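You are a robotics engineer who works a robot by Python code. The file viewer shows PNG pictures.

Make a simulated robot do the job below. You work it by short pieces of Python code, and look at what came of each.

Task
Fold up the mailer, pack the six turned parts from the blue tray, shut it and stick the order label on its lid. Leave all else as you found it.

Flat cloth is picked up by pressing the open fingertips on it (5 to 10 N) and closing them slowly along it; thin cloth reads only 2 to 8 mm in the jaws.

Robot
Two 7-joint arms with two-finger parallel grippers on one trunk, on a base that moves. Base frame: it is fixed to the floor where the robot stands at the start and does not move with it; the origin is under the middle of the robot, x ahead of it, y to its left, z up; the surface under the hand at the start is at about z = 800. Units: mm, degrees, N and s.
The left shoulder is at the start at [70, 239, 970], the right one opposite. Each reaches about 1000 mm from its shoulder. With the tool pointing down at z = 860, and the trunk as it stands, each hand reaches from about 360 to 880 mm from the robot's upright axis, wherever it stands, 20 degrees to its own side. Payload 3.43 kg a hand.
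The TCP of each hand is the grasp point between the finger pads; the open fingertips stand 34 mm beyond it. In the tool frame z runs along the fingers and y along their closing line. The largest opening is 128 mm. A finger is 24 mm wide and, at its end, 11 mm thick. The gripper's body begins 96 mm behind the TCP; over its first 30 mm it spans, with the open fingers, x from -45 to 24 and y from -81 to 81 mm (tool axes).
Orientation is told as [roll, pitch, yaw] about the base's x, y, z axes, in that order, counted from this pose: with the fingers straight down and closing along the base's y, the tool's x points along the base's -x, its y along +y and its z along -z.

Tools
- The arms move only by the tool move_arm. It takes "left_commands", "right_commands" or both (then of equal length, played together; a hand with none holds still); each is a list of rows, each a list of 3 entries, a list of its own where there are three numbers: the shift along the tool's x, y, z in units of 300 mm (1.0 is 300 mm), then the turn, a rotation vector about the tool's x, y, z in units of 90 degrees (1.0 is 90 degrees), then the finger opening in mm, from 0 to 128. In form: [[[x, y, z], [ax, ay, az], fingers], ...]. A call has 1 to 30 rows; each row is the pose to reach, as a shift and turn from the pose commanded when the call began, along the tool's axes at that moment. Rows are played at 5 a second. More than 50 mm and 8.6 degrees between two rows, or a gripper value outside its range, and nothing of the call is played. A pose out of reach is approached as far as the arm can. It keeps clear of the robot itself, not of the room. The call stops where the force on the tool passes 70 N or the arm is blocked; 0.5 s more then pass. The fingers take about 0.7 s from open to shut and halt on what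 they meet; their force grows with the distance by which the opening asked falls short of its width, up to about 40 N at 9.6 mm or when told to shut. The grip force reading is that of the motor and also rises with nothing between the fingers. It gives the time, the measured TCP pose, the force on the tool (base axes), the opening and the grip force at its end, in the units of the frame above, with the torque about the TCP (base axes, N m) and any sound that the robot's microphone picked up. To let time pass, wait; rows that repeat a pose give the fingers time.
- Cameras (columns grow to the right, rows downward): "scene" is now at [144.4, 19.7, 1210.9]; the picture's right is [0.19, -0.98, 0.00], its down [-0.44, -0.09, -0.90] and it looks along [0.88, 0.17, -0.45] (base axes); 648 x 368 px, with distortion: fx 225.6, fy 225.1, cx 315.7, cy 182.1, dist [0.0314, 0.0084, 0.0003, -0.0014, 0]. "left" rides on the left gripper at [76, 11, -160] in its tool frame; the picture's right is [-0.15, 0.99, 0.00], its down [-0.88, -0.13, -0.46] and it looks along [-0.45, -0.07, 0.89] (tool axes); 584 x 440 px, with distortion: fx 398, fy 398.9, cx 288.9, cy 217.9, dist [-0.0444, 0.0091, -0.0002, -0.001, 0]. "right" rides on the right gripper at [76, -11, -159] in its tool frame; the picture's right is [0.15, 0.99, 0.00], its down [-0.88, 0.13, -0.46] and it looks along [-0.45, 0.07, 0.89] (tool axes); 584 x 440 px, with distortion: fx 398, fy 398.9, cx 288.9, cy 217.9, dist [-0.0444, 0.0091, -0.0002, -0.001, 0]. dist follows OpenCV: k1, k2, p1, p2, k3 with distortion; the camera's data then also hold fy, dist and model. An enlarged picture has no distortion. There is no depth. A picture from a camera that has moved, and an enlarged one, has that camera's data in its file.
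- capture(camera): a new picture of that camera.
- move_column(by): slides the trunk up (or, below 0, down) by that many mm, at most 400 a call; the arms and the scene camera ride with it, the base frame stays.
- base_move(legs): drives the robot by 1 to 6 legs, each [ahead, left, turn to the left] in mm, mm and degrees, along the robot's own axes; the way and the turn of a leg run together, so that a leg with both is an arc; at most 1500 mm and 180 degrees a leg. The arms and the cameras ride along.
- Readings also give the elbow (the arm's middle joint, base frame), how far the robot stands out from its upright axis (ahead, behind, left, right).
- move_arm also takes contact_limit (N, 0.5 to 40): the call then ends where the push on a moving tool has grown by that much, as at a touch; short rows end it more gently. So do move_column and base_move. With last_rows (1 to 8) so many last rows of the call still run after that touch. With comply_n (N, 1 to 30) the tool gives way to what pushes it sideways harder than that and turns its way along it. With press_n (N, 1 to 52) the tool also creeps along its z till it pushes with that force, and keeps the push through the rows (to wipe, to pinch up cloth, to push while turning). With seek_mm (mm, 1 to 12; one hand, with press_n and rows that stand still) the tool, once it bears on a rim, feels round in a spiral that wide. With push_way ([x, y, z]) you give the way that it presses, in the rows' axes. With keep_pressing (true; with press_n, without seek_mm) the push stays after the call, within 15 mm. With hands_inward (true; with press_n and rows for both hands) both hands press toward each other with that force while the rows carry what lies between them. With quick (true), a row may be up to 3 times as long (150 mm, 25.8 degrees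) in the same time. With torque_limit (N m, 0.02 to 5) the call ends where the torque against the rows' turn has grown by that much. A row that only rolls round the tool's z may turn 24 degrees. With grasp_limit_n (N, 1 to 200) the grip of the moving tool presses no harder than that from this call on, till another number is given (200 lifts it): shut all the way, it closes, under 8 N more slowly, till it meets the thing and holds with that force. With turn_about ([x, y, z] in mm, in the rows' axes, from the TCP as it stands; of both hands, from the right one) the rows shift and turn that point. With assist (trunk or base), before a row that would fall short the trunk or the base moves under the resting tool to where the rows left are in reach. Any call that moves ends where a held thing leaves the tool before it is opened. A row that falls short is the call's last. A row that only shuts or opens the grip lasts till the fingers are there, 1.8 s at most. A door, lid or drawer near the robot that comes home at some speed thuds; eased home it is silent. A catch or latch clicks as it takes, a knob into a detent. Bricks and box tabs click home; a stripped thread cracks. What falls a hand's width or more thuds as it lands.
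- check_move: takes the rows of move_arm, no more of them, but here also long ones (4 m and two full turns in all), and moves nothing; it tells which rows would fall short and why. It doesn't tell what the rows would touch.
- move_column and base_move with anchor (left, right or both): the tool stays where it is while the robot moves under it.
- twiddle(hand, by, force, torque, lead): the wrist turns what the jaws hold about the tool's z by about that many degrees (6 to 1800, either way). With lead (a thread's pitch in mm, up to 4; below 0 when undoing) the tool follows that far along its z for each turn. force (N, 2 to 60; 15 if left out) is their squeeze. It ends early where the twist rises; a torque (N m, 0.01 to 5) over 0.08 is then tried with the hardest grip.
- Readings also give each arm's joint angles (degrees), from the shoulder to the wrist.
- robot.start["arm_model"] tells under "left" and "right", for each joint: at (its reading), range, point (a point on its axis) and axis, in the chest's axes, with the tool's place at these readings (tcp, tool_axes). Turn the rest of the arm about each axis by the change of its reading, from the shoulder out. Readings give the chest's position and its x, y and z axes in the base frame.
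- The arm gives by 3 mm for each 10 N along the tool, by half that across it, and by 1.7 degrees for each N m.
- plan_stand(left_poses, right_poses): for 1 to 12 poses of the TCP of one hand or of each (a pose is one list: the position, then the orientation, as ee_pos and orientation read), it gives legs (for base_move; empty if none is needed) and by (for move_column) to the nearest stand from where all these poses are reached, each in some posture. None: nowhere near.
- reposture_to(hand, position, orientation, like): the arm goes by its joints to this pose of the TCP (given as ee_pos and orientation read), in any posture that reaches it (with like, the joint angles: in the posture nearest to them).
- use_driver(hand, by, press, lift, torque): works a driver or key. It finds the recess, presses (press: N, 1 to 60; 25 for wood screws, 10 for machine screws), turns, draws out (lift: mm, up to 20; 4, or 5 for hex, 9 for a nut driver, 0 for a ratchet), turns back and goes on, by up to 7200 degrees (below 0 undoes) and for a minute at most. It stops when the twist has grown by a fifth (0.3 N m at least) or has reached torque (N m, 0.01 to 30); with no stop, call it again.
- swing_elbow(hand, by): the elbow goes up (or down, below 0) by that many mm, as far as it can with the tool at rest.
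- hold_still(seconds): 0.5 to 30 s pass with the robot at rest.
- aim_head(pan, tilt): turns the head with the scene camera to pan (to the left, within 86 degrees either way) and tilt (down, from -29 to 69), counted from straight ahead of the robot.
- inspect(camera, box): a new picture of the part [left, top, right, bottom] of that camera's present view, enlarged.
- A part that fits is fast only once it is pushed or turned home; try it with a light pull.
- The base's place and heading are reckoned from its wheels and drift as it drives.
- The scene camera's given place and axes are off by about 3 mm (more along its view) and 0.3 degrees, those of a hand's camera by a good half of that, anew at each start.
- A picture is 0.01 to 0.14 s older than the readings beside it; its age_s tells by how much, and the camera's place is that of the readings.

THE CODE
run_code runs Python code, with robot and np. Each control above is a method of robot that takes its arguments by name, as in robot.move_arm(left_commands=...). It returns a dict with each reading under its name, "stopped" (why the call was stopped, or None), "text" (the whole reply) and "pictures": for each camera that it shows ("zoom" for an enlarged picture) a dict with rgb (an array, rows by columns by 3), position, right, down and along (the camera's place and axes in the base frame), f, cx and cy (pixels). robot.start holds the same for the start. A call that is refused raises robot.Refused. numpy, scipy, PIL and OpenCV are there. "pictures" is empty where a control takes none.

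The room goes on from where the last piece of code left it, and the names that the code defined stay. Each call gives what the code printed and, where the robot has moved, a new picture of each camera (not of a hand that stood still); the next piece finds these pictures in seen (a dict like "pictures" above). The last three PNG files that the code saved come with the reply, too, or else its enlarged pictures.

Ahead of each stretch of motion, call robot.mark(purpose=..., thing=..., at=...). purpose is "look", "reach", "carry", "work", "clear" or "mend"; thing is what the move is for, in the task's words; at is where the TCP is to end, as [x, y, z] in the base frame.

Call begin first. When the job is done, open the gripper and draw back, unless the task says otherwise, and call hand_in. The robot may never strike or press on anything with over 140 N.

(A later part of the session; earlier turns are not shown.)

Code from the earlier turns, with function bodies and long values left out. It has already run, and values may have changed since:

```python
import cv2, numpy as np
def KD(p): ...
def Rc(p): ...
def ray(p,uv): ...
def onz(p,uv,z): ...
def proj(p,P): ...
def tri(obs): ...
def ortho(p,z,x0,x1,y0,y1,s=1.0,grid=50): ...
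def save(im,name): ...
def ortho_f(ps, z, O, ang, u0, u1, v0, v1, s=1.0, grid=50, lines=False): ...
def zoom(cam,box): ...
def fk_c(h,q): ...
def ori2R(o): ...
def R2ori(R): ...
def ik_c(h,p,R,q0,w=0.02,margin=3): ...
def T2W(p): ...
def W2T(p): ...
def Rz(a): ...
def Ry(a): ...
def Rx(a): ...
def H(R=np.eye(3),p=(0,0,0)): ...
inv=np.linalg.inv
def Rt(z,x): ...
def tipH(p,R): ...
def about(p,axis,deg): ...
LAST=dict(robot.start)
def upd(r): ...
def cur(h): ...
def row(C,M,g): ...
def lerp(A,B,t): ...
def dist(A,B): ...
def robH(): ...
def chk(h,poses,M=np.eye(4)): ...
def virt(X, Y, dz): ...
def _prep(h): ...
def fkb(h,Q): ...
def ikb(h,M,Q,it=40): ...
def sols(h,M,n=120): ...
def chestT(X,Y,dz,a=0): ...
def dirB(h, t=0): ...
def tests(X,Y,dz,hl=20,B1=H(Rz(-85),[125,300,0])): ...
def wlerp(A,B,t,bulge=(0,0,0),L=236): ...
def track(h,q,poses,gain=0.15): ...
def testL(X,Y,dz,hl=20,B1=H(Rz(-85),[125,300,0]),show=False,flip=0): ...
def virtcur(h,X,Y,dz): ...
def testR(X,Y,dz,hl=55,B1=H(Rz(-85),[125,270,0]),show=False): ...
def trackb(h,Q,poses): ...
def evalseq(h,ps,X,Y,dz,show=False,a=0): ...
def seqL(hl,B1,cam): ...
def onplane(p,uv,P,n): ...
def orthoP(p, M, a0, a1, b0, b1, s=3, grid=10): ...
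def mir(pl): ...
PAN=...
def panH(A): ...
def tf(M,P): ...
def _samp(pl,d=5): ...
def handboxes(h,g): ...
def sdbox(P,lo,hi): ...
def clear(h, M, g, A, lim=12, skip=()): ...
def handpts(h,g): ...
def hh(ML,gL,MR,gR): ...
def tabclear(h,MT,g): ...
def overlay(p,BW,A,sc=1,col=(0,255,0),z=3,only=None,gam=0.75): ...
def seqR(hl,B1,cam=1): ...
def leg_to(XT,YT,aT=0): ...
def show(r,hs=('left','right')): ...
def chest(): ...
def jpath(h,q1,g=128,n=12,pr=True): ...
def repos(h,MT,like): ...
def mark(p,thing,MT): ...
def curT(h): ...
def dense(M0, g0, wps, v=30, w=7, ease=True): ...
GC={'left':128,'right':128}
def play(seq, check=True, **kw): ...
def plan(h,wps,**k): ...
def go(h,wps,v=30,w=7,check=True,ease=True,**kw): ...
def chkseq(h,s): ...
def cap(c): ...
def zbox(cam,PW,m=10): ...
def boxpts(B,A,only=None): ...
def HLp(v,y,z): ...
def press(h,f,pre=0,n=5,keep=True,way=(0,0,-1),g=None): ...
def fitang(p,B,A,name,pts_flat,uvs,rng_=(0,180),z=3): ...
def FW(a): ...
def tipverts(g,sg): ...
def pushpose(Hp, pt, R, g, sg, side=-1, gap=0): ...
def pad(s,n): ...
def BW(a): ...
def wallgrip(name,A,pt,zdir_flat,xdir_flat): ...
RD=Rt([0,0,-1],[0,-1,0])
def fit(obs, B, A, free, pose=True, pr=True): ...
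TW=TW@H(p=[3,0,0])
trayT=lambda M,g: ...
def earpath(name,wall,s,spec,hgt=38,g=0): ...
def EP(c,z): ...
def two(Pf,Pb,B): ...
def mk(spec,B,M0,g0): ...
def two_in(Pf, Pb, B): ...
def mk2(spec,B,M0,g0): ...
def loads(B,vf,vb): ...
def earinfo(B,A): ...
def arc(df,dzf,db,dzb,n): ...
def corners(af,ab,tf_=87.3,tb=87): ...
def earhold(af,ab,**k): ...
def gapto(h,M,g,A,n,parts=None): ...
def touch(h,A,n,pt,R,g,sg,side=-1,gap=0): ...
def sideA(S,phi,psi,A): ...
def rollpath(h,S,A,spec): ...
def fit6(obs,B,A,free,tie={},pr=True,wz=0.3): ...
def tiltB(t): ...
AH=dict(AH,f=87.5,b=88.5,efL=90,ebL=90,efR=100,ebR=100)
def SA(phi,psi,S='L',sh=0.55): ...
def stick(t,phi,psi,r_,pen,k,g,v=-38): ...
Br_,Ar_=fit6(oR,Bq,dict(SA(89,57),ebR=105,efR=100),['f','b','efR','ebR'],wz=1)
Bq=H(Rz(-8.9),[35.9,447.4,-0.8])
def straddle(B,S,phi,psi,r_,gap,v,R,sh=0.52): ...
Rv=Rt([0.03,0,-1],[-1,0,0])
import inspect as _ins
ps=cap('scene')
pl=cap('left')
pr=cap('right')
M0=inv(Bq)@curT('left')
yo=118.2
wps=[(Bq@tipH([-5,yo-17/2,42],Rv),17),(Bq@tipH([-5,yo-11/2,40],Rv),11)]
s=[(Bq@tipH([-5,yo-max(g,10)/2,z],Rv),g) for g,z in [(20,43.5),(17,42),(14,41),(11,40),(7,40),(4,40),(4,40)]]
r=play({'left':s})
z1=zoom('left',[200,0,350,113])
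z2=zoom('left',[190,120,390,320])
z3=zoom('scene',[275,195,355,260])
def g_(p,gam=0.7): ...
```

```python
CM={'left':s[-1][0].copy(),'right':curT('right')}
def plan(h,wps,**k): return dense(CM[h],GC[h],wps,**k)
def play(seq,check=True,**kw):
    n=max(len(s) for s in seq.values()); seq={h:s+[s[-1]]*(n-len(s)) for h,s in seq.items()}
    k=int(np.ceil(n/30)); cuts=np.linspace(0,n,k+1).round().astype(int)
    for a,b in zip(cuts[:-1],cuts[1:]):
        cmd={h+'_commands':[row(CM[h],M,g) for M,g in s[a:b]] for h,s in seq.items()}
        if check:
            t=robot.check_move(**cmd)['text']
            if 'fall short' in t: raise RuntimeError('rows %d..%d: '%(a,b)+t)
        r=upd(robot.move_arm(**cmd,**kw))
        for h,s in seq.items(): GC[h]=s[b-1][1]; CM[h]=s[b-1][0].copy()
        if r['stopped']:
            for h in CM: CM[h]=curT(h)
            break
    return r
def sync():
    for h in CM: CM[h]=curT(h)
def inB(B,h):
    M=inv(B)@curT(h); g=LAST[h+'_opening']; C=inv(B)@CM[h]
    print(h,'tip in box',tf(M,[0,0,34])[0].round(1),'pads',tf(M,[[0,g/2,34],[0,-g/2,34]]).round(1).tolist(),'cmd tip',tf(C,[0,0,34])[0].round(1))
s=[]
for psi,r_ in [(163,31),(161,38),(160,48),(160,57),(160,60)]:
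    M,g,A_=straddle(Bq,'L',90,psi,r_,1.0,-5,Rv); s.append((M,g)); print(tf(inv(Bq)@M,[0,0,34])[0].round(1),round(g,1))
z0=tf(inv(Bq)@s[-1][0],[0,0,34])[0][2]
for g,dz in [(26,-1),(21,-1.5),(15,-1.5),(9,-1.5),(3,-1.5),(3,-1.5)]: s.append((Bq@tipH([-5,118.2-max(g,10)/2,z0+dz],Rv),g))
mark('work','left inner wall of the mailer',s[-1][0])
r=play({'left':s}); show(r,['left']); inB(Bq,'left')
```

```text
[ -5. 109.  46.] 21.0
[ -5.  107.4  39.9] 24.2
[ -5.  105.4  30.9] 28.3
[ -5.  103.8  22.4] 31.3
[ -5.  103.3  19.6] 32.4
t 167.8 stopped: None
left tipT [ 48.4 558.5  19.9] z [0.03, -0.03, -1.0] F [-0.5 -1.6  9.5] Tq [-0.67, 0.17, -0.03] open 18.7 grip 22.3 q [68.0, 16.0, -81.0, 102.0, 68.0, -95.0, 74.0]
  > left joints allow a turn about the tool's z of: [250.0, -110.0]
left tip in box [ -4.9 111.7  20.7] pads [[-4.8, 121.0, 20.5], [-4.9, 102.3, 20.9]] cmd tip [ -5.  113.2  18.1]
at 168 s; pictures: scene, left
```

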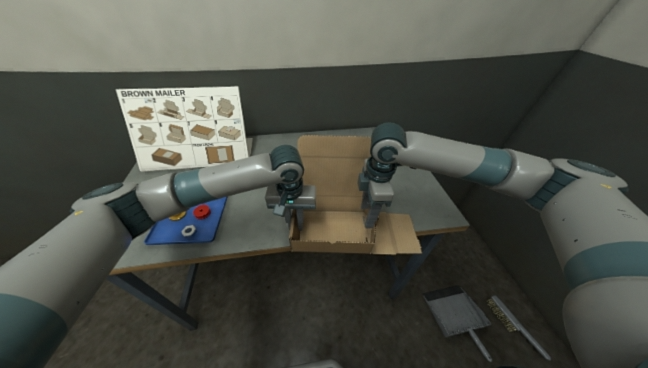

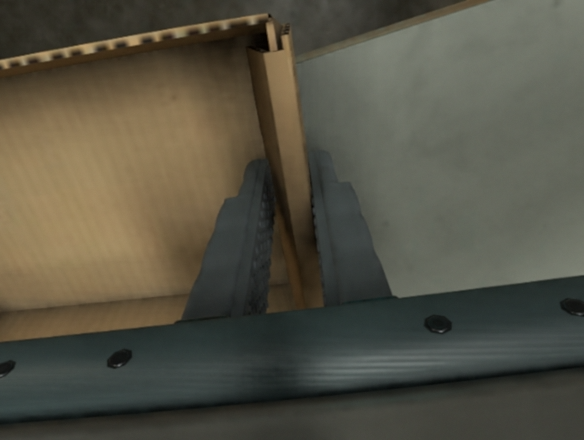

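```python
s=[(Bq@tipH([-5,113.4,z],Rv),0) for z in (19.5,21,21.5,21.5,21.5,21.5)]
r=play({'left':s},grasp_limit_n=40); show(r,['left']); inB(Bq,'left')
```

```text
t 169.1 stopped: None
left tipT [ 48.7 561.3  19. ] z [0.03, -0.01, -1.0] F [-0.4  0.1  1. ] Tq [-0.01, -0.06, 0.03] open 8.5 grip 28.1 q [68.0, 16.0, -81.0, 102.0, 68.0, -96.0, 74.0]
  > left joints allow a turn about the tool's z of: [250.0, -110.0]
left tip in box [ -5.  114.5  19.8] pads [[-4.9, 118.8, 19.8], [-5.0, 110.3, 19.8]] cmd tip [ -5.  113.4  21.5]
at 169 s; pictures: scene, left
```

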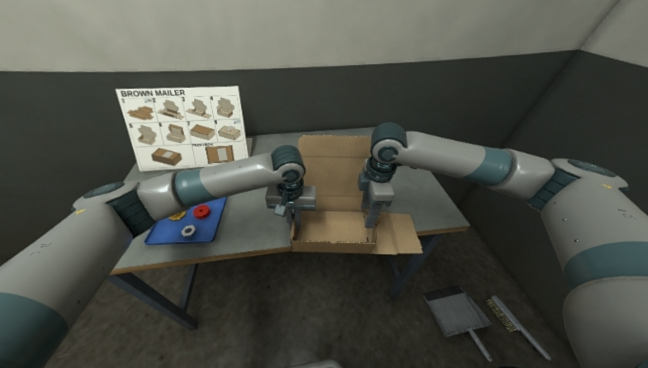

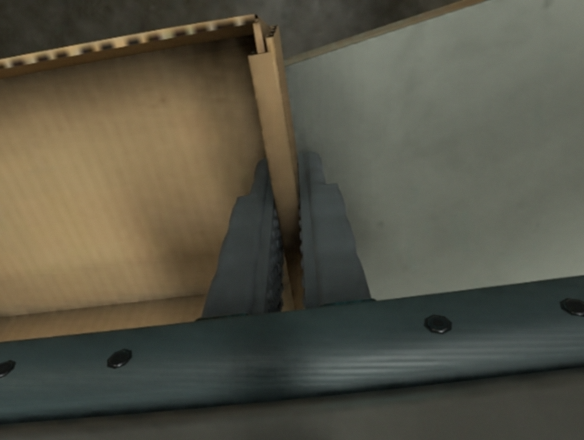

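```python
print(r['text'])
z1=zoom('left',[215,0,325,83]); z3=zoom('scene',[280,200,330,260]); z2=zoom('left',[220,130,360,320])
save(g_(z1),'a.png'); save(g_(z2),'b.png'); save(g_(z3),'c.png')
```

```text
t: 169.1
left_ee_pos: [607.2, 45.5, 853.0]
left_orientation: [0.0, -1.8, -30.7]
left_ft_force: [-0.3, 0.2, 1.0]
left_mean force: [-0.21, 0.05, 0.46]
left_torque: [-0.03, -0.05, 0.03]
left_opening: 8.5
left_grasp_force: 28.1
left_joint angles: [68.1, 15.9, -81.4, 102.5, 68.0, -96.0, 74.2]
left_elbow: [654.6, 383.0, 1064.1]
right_ee_pos: [507.5, -149.6, 903.7]
right_orientation: [-0.1, -0.2, 62.3]
right_ft_force: [0.2, -0.4, 0.4]
right_mean force: [0.24, 0.21, 0.01]
right_torque: [0.0, 0.01, 0.04]
right_opening: 58.7
right_grasp_force: 0.0
right_joint angles: [67.7, 46.4, -73.3, 119.5, 76.5, -97.3, -13.6]
right_elbow: [257.9, -377.1, 1105.7]
left joints allow a turn about the tool's z of: [250.0, -110.0]
trunk travel left (down, up): [-698.0, 242.0]
robot x, y, heading: [104.3, 245.7, -21.3]
stands out: [585.0, 299.0, 387.0, 607.0]
chest position: [110.8, 244.7, 1216.9]
chest axes: [[0.9323, -0.3616, -0.0042], [0.3616, 0.9323, 0.001], [0.0035, -0.0025, 1.0]]
head pan, tilt: [-8.0, 45.0]
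at 169 s; pictures: a.png, b.png, c.png
```

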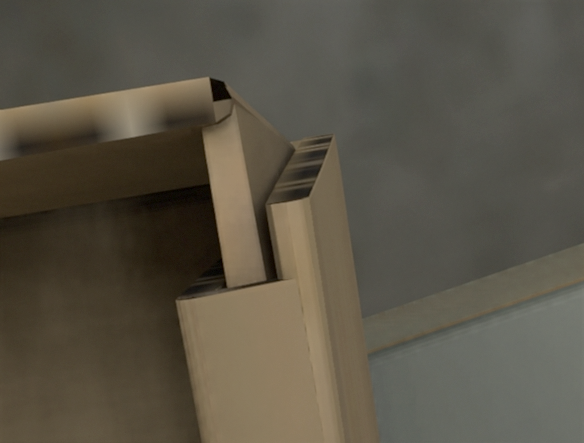

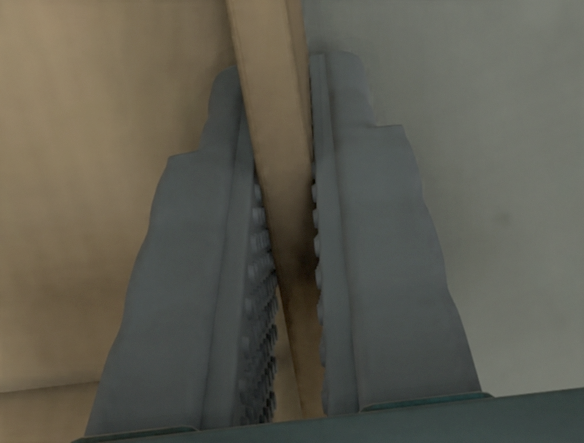

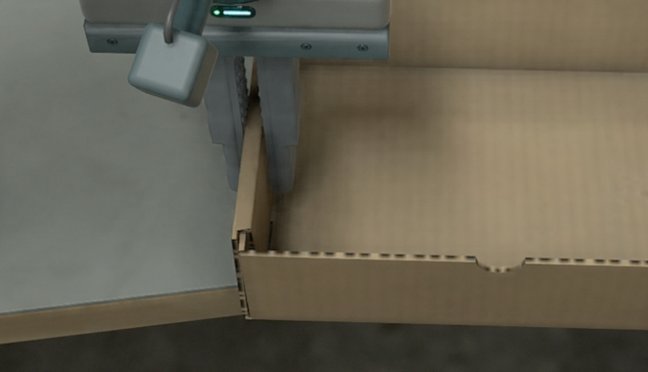

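```python
s=[(Bq@tipH([-5,113.4,z],Rv),0) for z in (21.5,19,16,13,10,9,9)]
mark('work','tabs of the left inner wall',s[-1][0])
r=play({'left':s},grasp_limit_n=12); show(r,['left']); inB(Bq,'left')
```

```text
t 170.6 stopped: None
left tipT [ 48.8 561.2  18.8] z [0.03, -0.01, -1.0] F [-4.5  2.6 27.7] Tq [0.12, 0.22, 0.01] open 8.5 grip 28.1 q [68.0, 16.0, -81.0, 102.0, 68.0, -96.0, 74.0]
  > left joints allow a turn about the tool's z of: [250.0, -110.0]
left tip in box [ -4.8 114.5  19.6] pads [[-4.8, 118.7, 19.6], [-4.8, 110.2, 19.6]] cmd tip [ -5.  113.4   9. ]
at 171 s; pictures: scene
```

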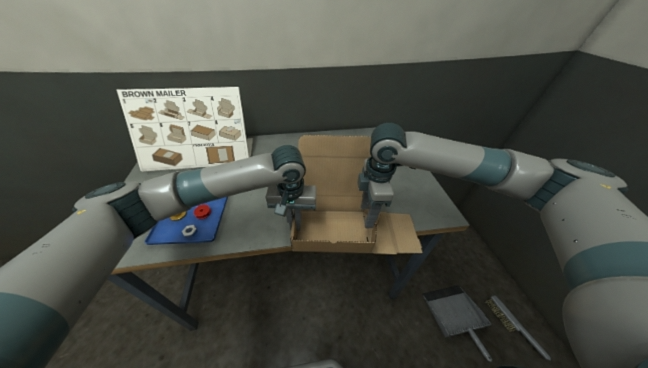

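```python
s=[(Bq@tipH([-5,113.4,z],Rv),6) for z in (9,8,7,7,7)]
r=play({'left':s}); show(r,['left']); inB(Bq,'left')
```

```text
t 173.3 stopped: None
left tipT [ 50.9 562.   13.3] z [0.03, -0.0, -1.0] F [ 0.6  1.2 17.1] Tq [0.04, -0.01, -0.02] open 9.1 grip 13.3 q [67.0, 16.0, -82.0, 102.0, 67.0, -96.0, 73.0]
  > left joints allow a turn about the tool's z of: [250.0, -110.0]
  > heard: click, click
left tip in box [ -2.9 115.5  14.1] pads [[-2.9, 120.1, 14.1], [-2.9, 111.0, 14.1]] cmd tip [ -5.  113.4   7. ]
at 173 s; pictures: scene, left
```

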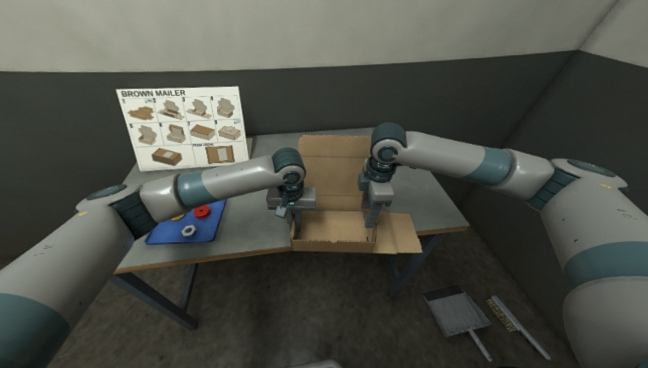

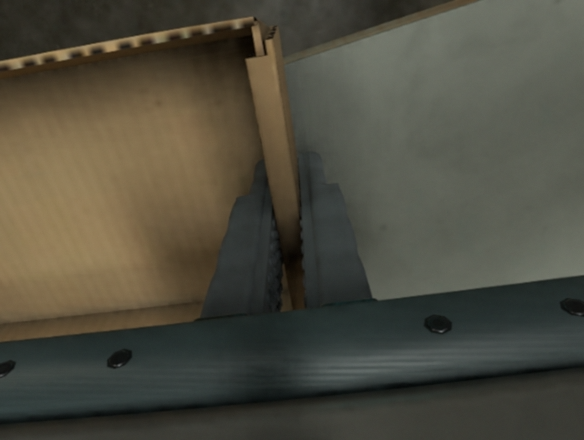

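```python
AL=dict(f=89,b=89,efL=90,ebL=90,oL=90,sL=90,iL=90,efR=75,ebR=62)
pr=cap('right'); pl=cap('left')
save(overlay(pr,TW@Br_,AL,2,only=['base','f','b','efR','ebR','oR','sR','iR']),'a.png')
save(overlay(pl,TW@Bq,AL,2,only=['base','f','b','oL','sL','iL']),'b.png')
inB(Br_,'right')
```

```text
right tip in box [   3.7 -103.    70.4] pads [[-25.6, -104.5, 70.3], [33.0, -101.6, 70.5]] cmd tip [   4.6 -103.2   70.3]
at 173 s; pictures: a.png, b.png
```

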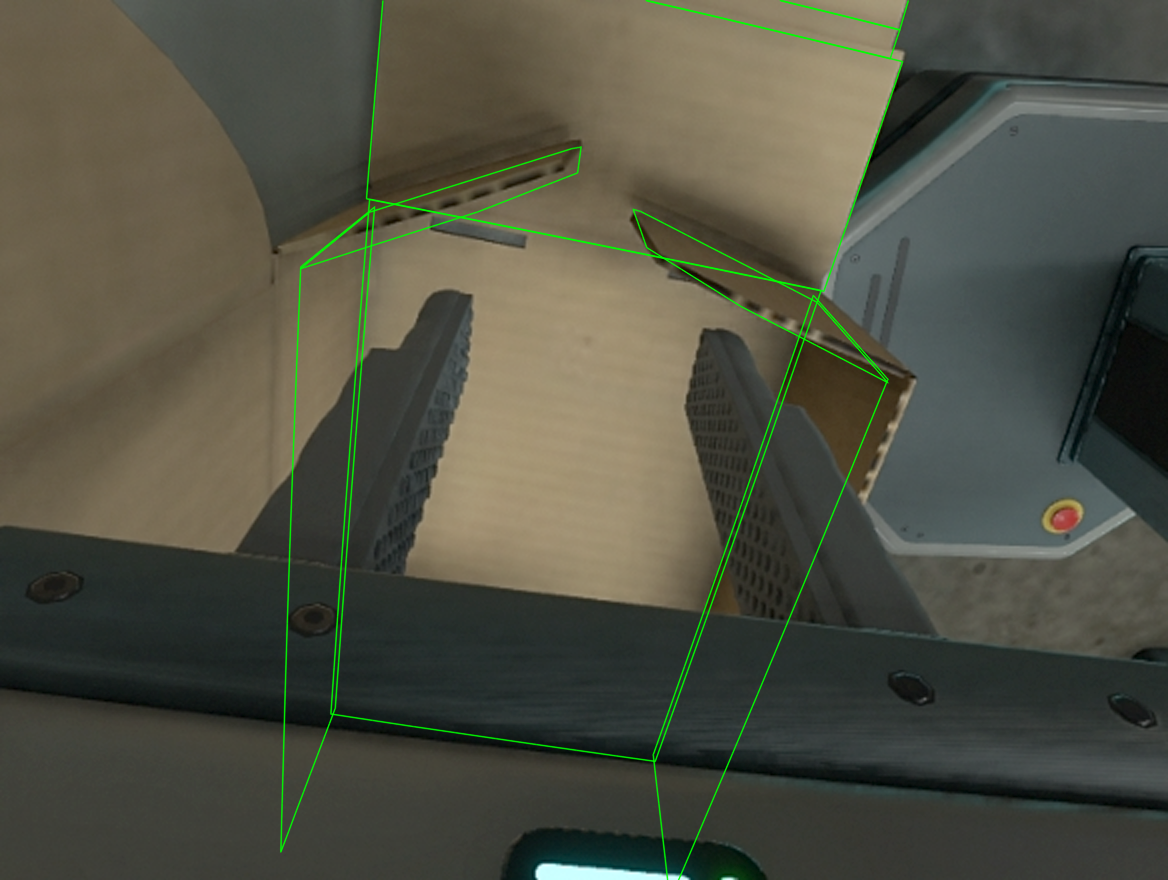

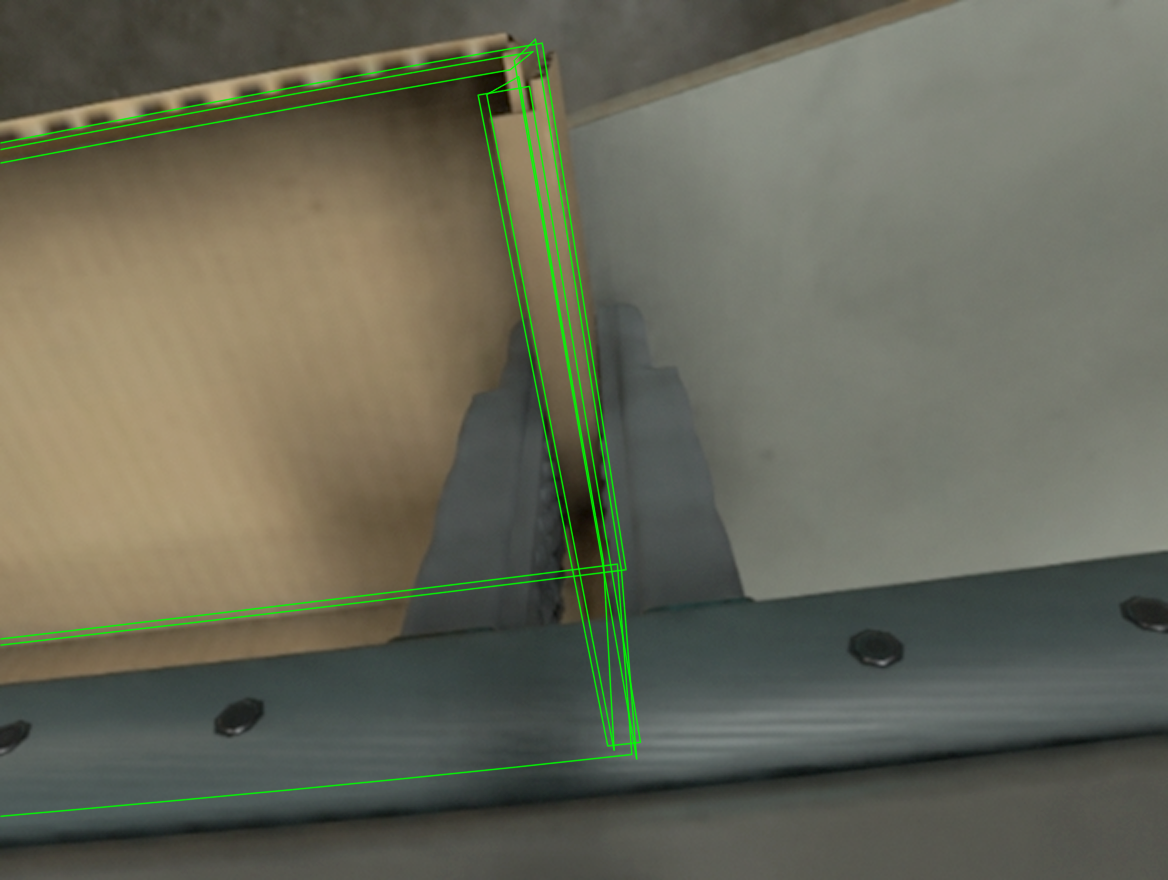

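```python
P2=lambda x,y:np.array([(x+.5)/2-.5,(y+.5)/2-.5])
obs=[(pr,'oR',(-77.5,-190,3),P2(905,51)),(pr,'base',(25,-113,3),P2(526,238)),(pr,'base',(56,-109,3),P2(431,229)),(pr,'base',(25,-109,3),P2(525,248)),
 (pr,'f',(-148,-114.5,0),P2(916,378)),(pr,'b',(149,-114.5,1.5),P2(274,252)),(pr,'ebR',(131,-186,1.5),P2(583,166)),(pr,'efR',(-130,-186,1.5),P2(645,250)),(pr,'efR',(-82,-186,1.5),P2(632,210)),(pr,'ebR',(82,-186,1.5),P2(582,142))]
BR,AR=fit(obs,Br_,AL,['f','b','efR','ebR'])
save(overlay(pr,TW@BR,AR,2,only=['base','f','b','efR','ebR','oR','sR','iR']),'a.png')
inB(BR,'right')
for a in (125,128,131,134):
    A2=dict(AR,efR=a,ebR=a)
    for yc in np.arange(-120,-80,0.5):
        c=clear('right',tipH([0,yc,45],RD),58,A2,lim=3)
        if not [x for x in c if x[0][0]=='e' and x[2]<0]: last=(yc,c)
        else: break
    print(a,last)
print(RD, inv(BR)@curT('right'))
```

```text
B [ 37.1 443.6] -9.1 {'f': 87.3, 'b': 86.5, 'efR': 78.7, 'ebR': 64.3} res [ 0.7  0.8  0.1 -1.9  0.  -0.7 -0.4 -0.9 -3.1 -2.1  4.4  0.  -5.6  0.6  3.1  0.9  0.2  0.7  0.7  0.8]
right tip in box [   4.  -100.4   70.4] pads [[-25.3, -101.9, 70.3], [33.3, -98.9, 70.5]] cmd tip [   4.8 -100.6   70.3]
125 (np.float64(-101.5), [('efR', 'tip+', 0.3), ('ebR', 'tip-', 0.5)])
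128 (np.float64(-97.5), [('efR', 'tip+', 0.4), ('ebR', 'tip-', 0.9)])
131 (np.float64(-94.5), [('efR', 'tip+', 0.3), ('ebR', 'tip-', 0.3)])
134 (np.float64(-90.0), [('efR', 'tip+', 0.1), ('ebR', 'tip-', 0.6)])
[[ 0. -1.  0.]
 [-1. -0.  0.]
 [ 0. -0. -1.]] [[   0.1   -1.     0.     3.9]
 [  -1.    -0.1    0.  -100.7]
 [  -0.    -0.    -1.   104.4]
 [   0.     0.     0.     1. ]]
at 173 s; pictures: a.png
```

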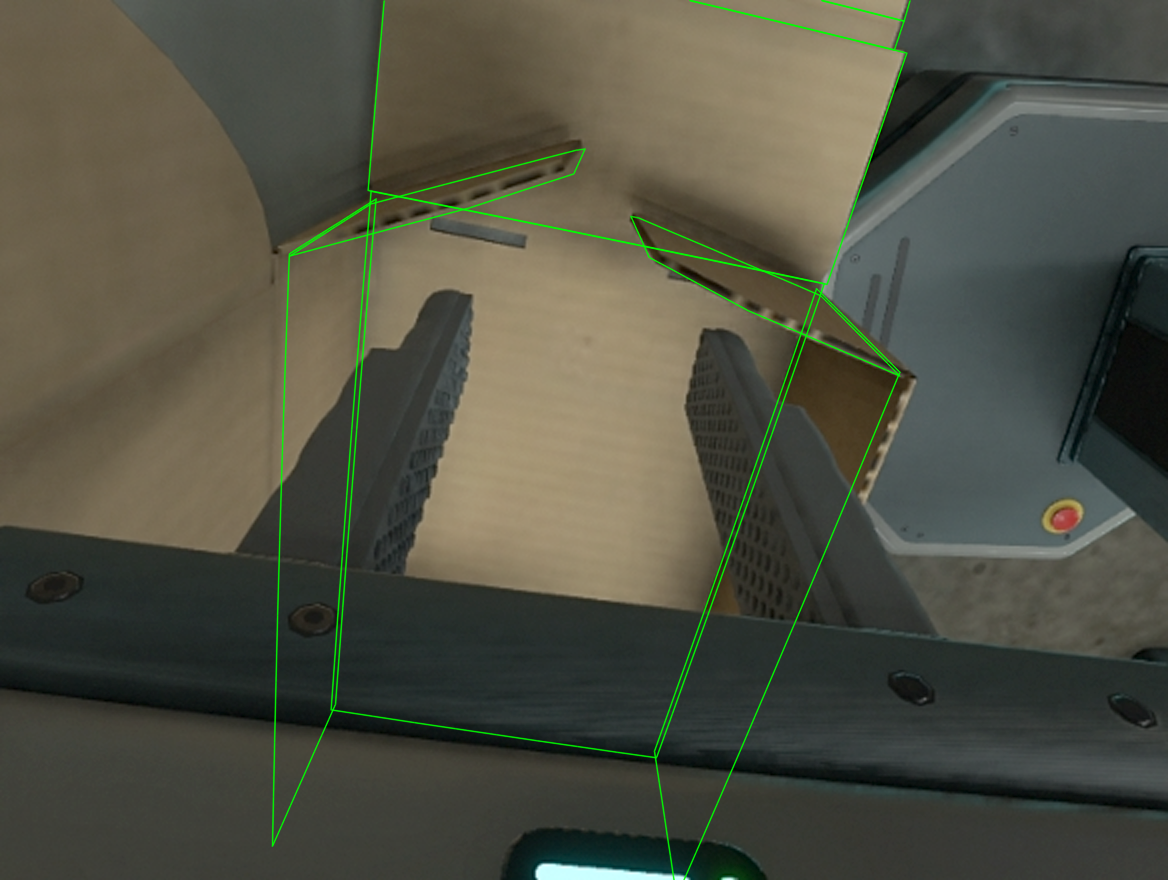

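```python
def TB(B,p,R): return B@tipH(p,R)
wps=[(TB(BR,[2,-104,84],RD),58,14),(TB(BR,[0,-152,85],RD),58,25),(TB(BR,[0,-168,70],RD),58,20),(TB(BR,[0,-165,50],RD),58,20),(TB(BR,[0,-150,45],RD),58,18),(TB(BR,[0,-93,45],RD),58,14)]
sR=plan('right',wps)
for M,g in sR[:-4]:
    c=clear('right',inv(BR)@M,g,AR,lim=6)
    if c: print(tf(inv(BR)@M,[0,0,34])[0].round(),c)
mark('work','right ears of the mailer',sR[-1][0])
r=play({'right':sR+[sR[-1]]*2}); show(r); inB(BR,'right')
```

```text
[   0. -157.   47.] [('ebR', 'tip-', 4.0)]
[  -0. -142.   45.] [('efR', 'tip+', 3.8), ('ebR', 'tip-', -6.9)]
t 176.0 stopped: None
left tipT [ 50.9 562.   13.2] z [0.03, -0.01, -1.0] F [ 1.1  2.1 16.3] Tq [-0.0, -0.05, 0.01] open 9.0 grip 13.6 q [67.0, 16.0, -82.0, 102.0, 67.0, -96.0, 73.0]
right tipT [ 21.3 350.2  44.7] z [0.0, -0.01, -1.0] F [-0.6 -3.   0.1] Tq [-0.06, 0.01, 0.02] open 58.4 grip 0.1 q [65.0, 45.0, -74.0, 119.0, 73.0, -97.0, -10.0]
  > right joints allow a turn about the tool's z of: [190.0, -160.0]
right tip in box [ -0.8 -94.9  45.1] pads [[-30.0, -94.9, 45.0], [28.4, -94.9, 45.1]] cmd tip [ -0. -93.  45.]
at 176 s; pictures: scene, right
```

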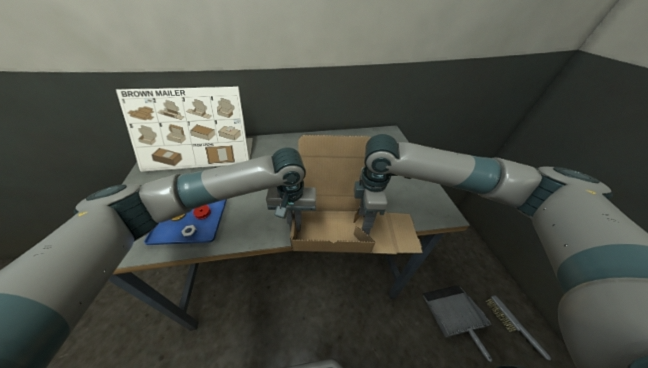

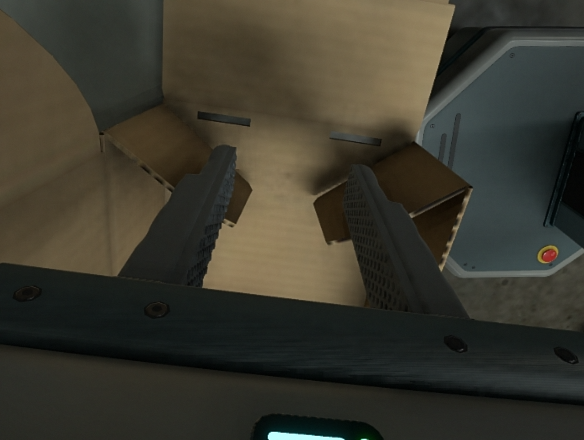

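```python
pr=cap('right')
save(cv2.resize(g_(pr),None,fx=2,fy=2,interpolation=cv2.INTER_CUBIC),'b.png')
save(overlay(pr,TW@BR,dict(AR,efR=130,ebR=130),2,only=['base','f','b','efR','ebR','oR','sR','iR']),'a.png')
```

```text
at 176 s; pictures: b.png, a.png
```

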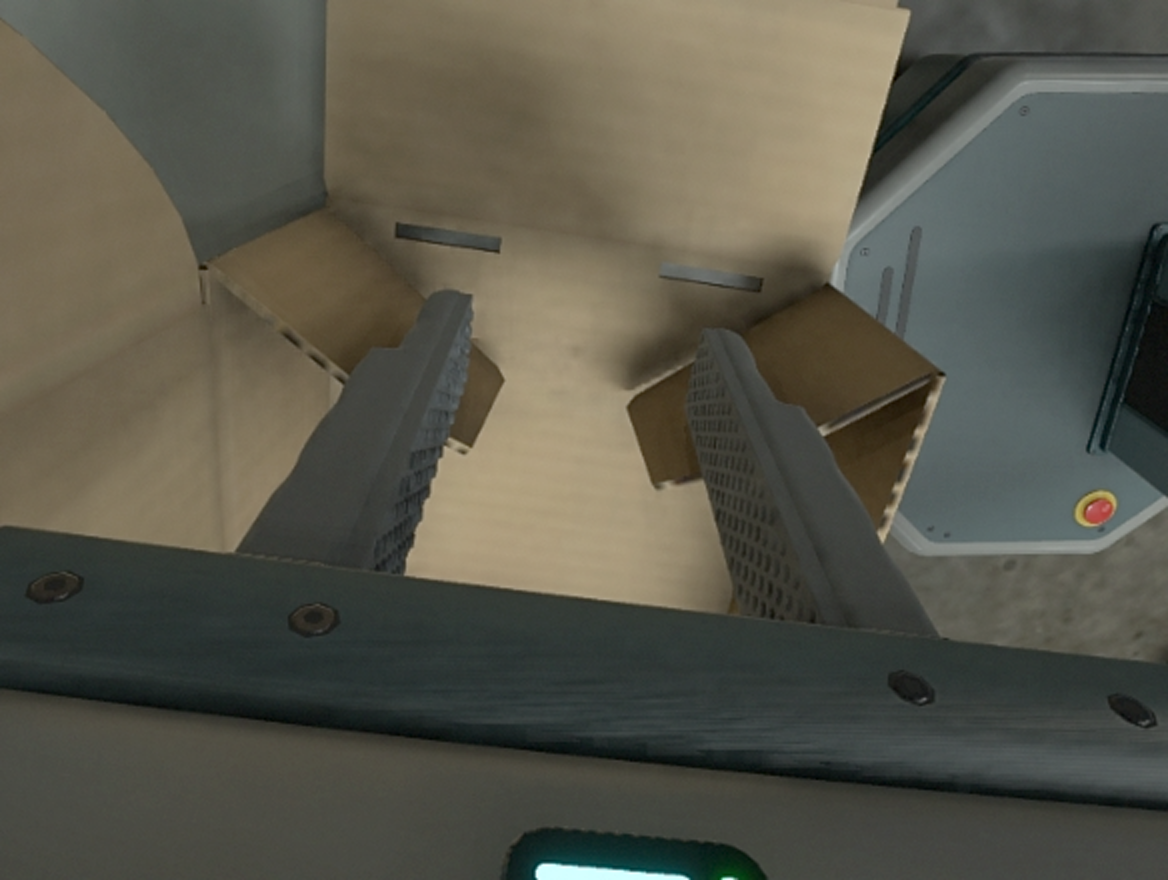

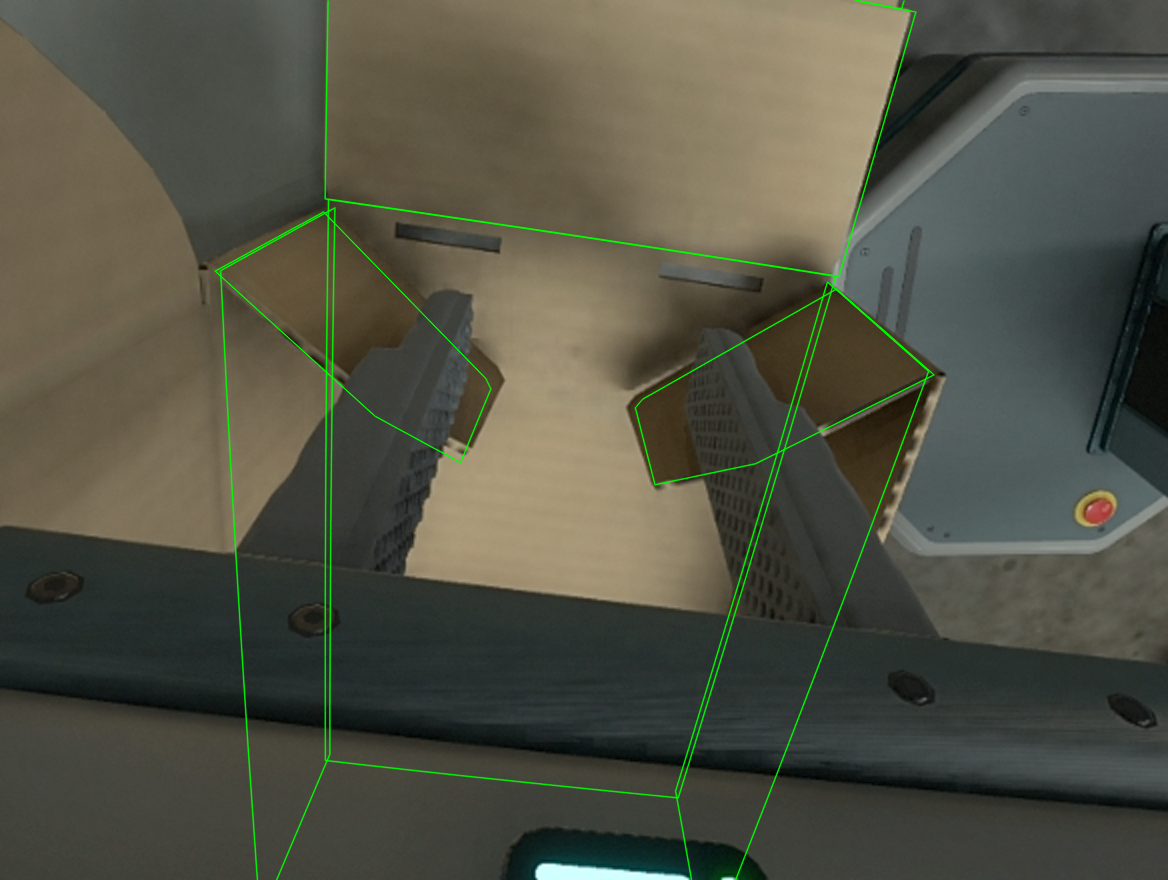

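```python
sR=[(TB(BR,[1.5,y,45],RD),58) for y in (-91,-89)]
r=play({'right':sR})
r=upd(robot.hold_still(seconds=5)); show(r); inB(BR,'right')
```

```text
t 182.0 stopped: None
left tipT [ 50.8 561.9  13.2] z [0.03, -0.01, -1.0] F [-0.3  0.6 15.7] Tq [-0.02, -0.01, 0.02] open 9.0 grip 13.7 q [67.0, 16.0, -82.0, 102.0, 67.0, -95.0, 73.0]
right tipT [ 24.8 355.2  44. ] z [0.0, -0.01, -1.0] F [ 1.3 -1.3  0.5] Tq [0.01, -0.01, 0.03] open 58.4 grip 0.1 q [65.0, 44.0, -74.0, 118.0, 73.0, -97.0, -10.0]
right tip in box [  1.8 -89.5  44.4] pads [[-27.4, -89.6, 44.3], [31.0, -89.5, 44.5]] cmd tip [  1.5 -89.   45. ]
at 182 s; pictures: scene, right
```

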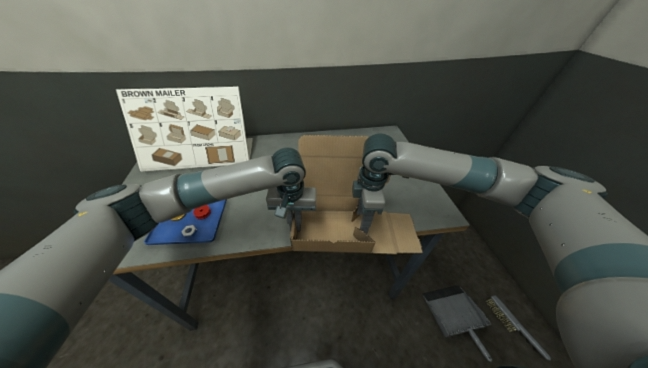

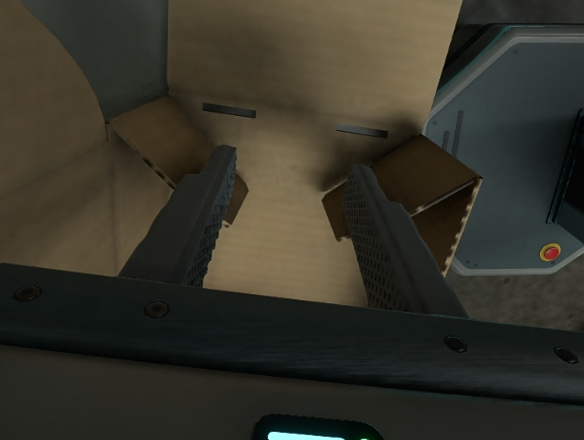

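```python
B0L=H(Rz(-9.1),[37.5,449.8,0]); GL=inv(B0L)@curT('left'); print(GL.round(2))
B1L=H(Rz(0),[120,540,0]); B1R=H(Rz(0),[120,536.5,0])
def tiltR(t): return about([0,118.5,0],[-1,0,0],t)   # raises the right side
print(tf(tiltR(7),[0,-267,0]))
def Rf(al): return Rt([0,np.sin(np.radians(al)),-np.cos(np.radians(al))],[-1,0,0])
print(Rf(45).round(2))
def handAt(P,al,g,edge):
    # P (box frame) is the left fingertip's back edge ('E') or its pad edge ('P')
    R=Rf(al); return tipH(np.array(P)-R[:,1]*(g/2+(11 if edge=='E' else 0)),R)
M_in=B1R@handAt([-3,-246,26],45,0,'E'); M_pre=B1R@handAt([-3,-292,32],42,0,'E')
print(tf(M_in,tipverts(0,0)).round(1))
wR=[(TB(BR,[1,-150,47],RD),58,16),(TB(BR,[1,-170,60],RD),55,22)]
Mmid=tipH([70,225,88],lerp(H((BR@H(RD))[:3,:3]),H(Rf(42)),0.55)[:3,:3])
wR+=[(Mmid,20,28,8),(M_pre,0,25,8),(M_in,0,16)]
sR=plan('right',wR); print(len(sR)); print(chkseq('right',sR))
for i,(M,g) in enumerate(sR): print(i,tf(M,[0,0,34])[0].round(),round(g))
```

```text
[[ -1.    0.    0.   -5.7]
 [  0.    1.   -0.  112.9]
 [ -0.   -0.   -1.   47.2]
 [  0.    0.    0.    1. ]]
[[   0.  -264.1   47. ]]
[[-1.   0.   0. ]
 [ 0.   0.7  0.7]
 [ 0.   0.7 -0.7]]
[[128.5 275.3  10.8]
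 [128.5 290.1  25.6]
 [105.5 275.3  10.8]
 [105.5 290.1  25.6]]
20
every row is in reach
0 [ 23. 348.  45.] 58
1 [ 21. 332.  46.] 58
2 [ 18. 316.  46.] 58
3 [ 15. 301.  47.] 58
4 [ 12. 283.  55.] 56
5 [ 16. 271.  62.] 52
6 [ 25. 262.  67.] 46
7 [ 35. 254.  71.] 40
8 [ 44. 246.  76.] 35
9 [ 54. 238.  80.] 29
10 [ 64. 230.  85.] 23
11 [ 74. 226.  83.] 18
12 [ 82. 229.  70.] 14
13 [ 92. 231.  57.] 10
14 [101. 233.  45.] 6
15 [111. 235.  33.] 3
16 [117. 242.  24.] 0
17 [117. 258.  22.] 0
18 [117. 275.  19.] 0
19 [117. 283.  18.] 0
at 182 s; pictures: scene
```

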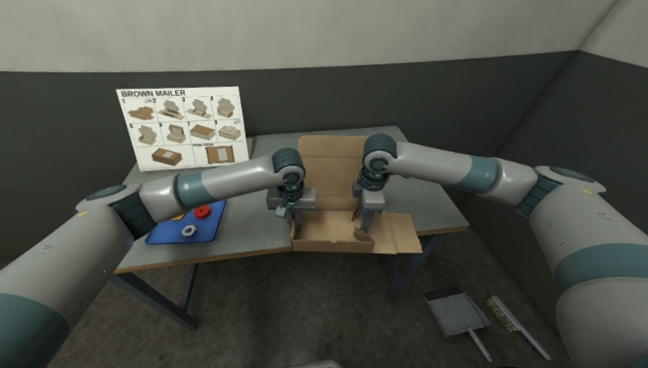

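```python
sR=plan('right',wR[:-1]); n=len(sR); print(n)
CM['left']=H(p=[0,0,-8])@curT('left')
ss=lambda t:(lambda t:t*t*(3-2*t))(np.clip(t,0,1))
sL=[];Bs=[]
for i in range(n):
    t=ss((i-2.5)/11.5); B_=lerp(B0L,B1L,t)
    dz=np.interp(i,[0,1,2,3,11,15],[-6,-3,0,2.5,2.5,0.5])
    B_=H(p=[0,0,dz])@B_@tiltR(7*ss((i-2)/14)); Bs.append(B_); sL.append((B_@GL,0))
A0=dict(AL,f=85,b=85,efR=80,ebR=78)
for i in range(3,n):
    print(i,clear('right',inv(H(p=[0,-3.5,0])@Bs[i])@sR[i][0],sR[i][1],A0,lim=20))
print(chkseq('left',sL))
```

```text
18
3 [('efR', 'tip+', 7.5), ('ebR', 'tip-', 5.7)]
4 []
5 []
6 []
7 []
8 []
9 []
10 []
11 []
12 []
13 []
14 []
15 []
16 []
17 []
every row is in reach
at 182 s; pictures: scene
```

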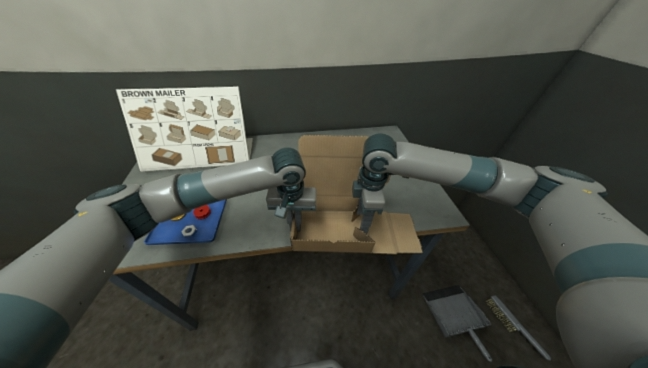

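```python
mark('reach','right side flap of the mailer',sR[-1][0])
r=play({'left':sL,'right':sR},grasp_limit_n=40); show(r)
Bn=curT('left')@inv(GL); print(Bn.round(3))
```

```text
t 186.3 stopped: None
left tipT [112.7 653.4  14.3] z [0.03, -0.12, -0.99] F [-0.1  0.3  0. ] Tq [0.1, 0.04, 0.0] open 8.4 grip 40.8 q [66.0, 28.0, -75.0, 98.0, 70.0, -89.0, 66.0]
right tipT [117.6 234.7  27.6] z [0.01, 0.67, -0.74] F [-0.5 -0.2 -0.5] Tq [-0.0, -0.02, 0.01] open 0.0 grip 31.3 q [52.0, 59.0, -61.0, 81.0, 114.0, -72.0, 10.0]
  > left joints allow a turn about the tool's z of: [240.0, -120.0]
  > right joints allow a turn about the tool's z of: [170.0, -180.0]
[[  1.   -0.    0.  117.8]
 [  0.    1.    0.1 539.9]
 [ -0.   -0.1   1.   14. ]
 [  0.    0.    0.    1. ]]
at 186 s; pictures: scene, right, left
```

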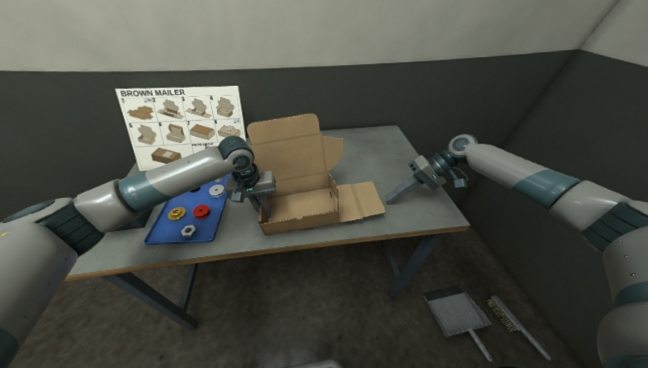

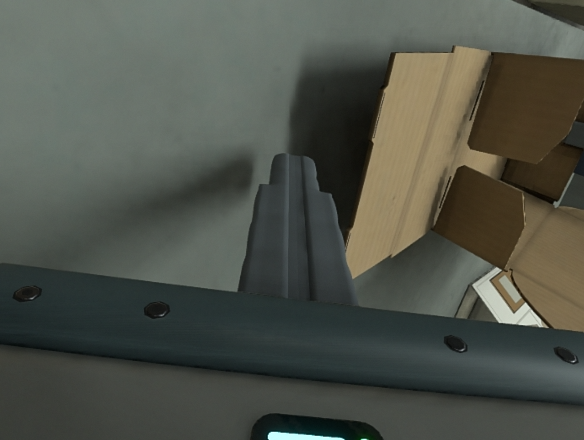

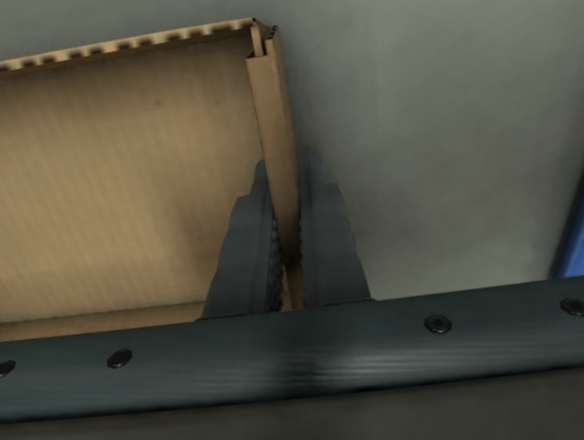

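```python
pr=cap('right'); ps=cap('scene')
BnR=H(p=[0,-3.5,0])@Bn
zr=zoom('right',[330,30,584,300]); zs=zoom('scene',[300,150,420,240])
save(g_(zr),'c.png'); print(zr['rgb'].shape, zs['rgb'].shape)
save(overlay(zr,TW@BnR,A0,2,only=['base','f','b','efR','ebR','oR','sR','iR']),'a.png')
save(overlay(zs,TW@BnR,A0,2,only=['base','f','b','efR','ebR','oR','sR','iR','lid','dR']),'b.png')
```

```text
(443, 584, 3) (372, 648, 3)
at 186 s; pictures: c.png, a.png, b.png
```

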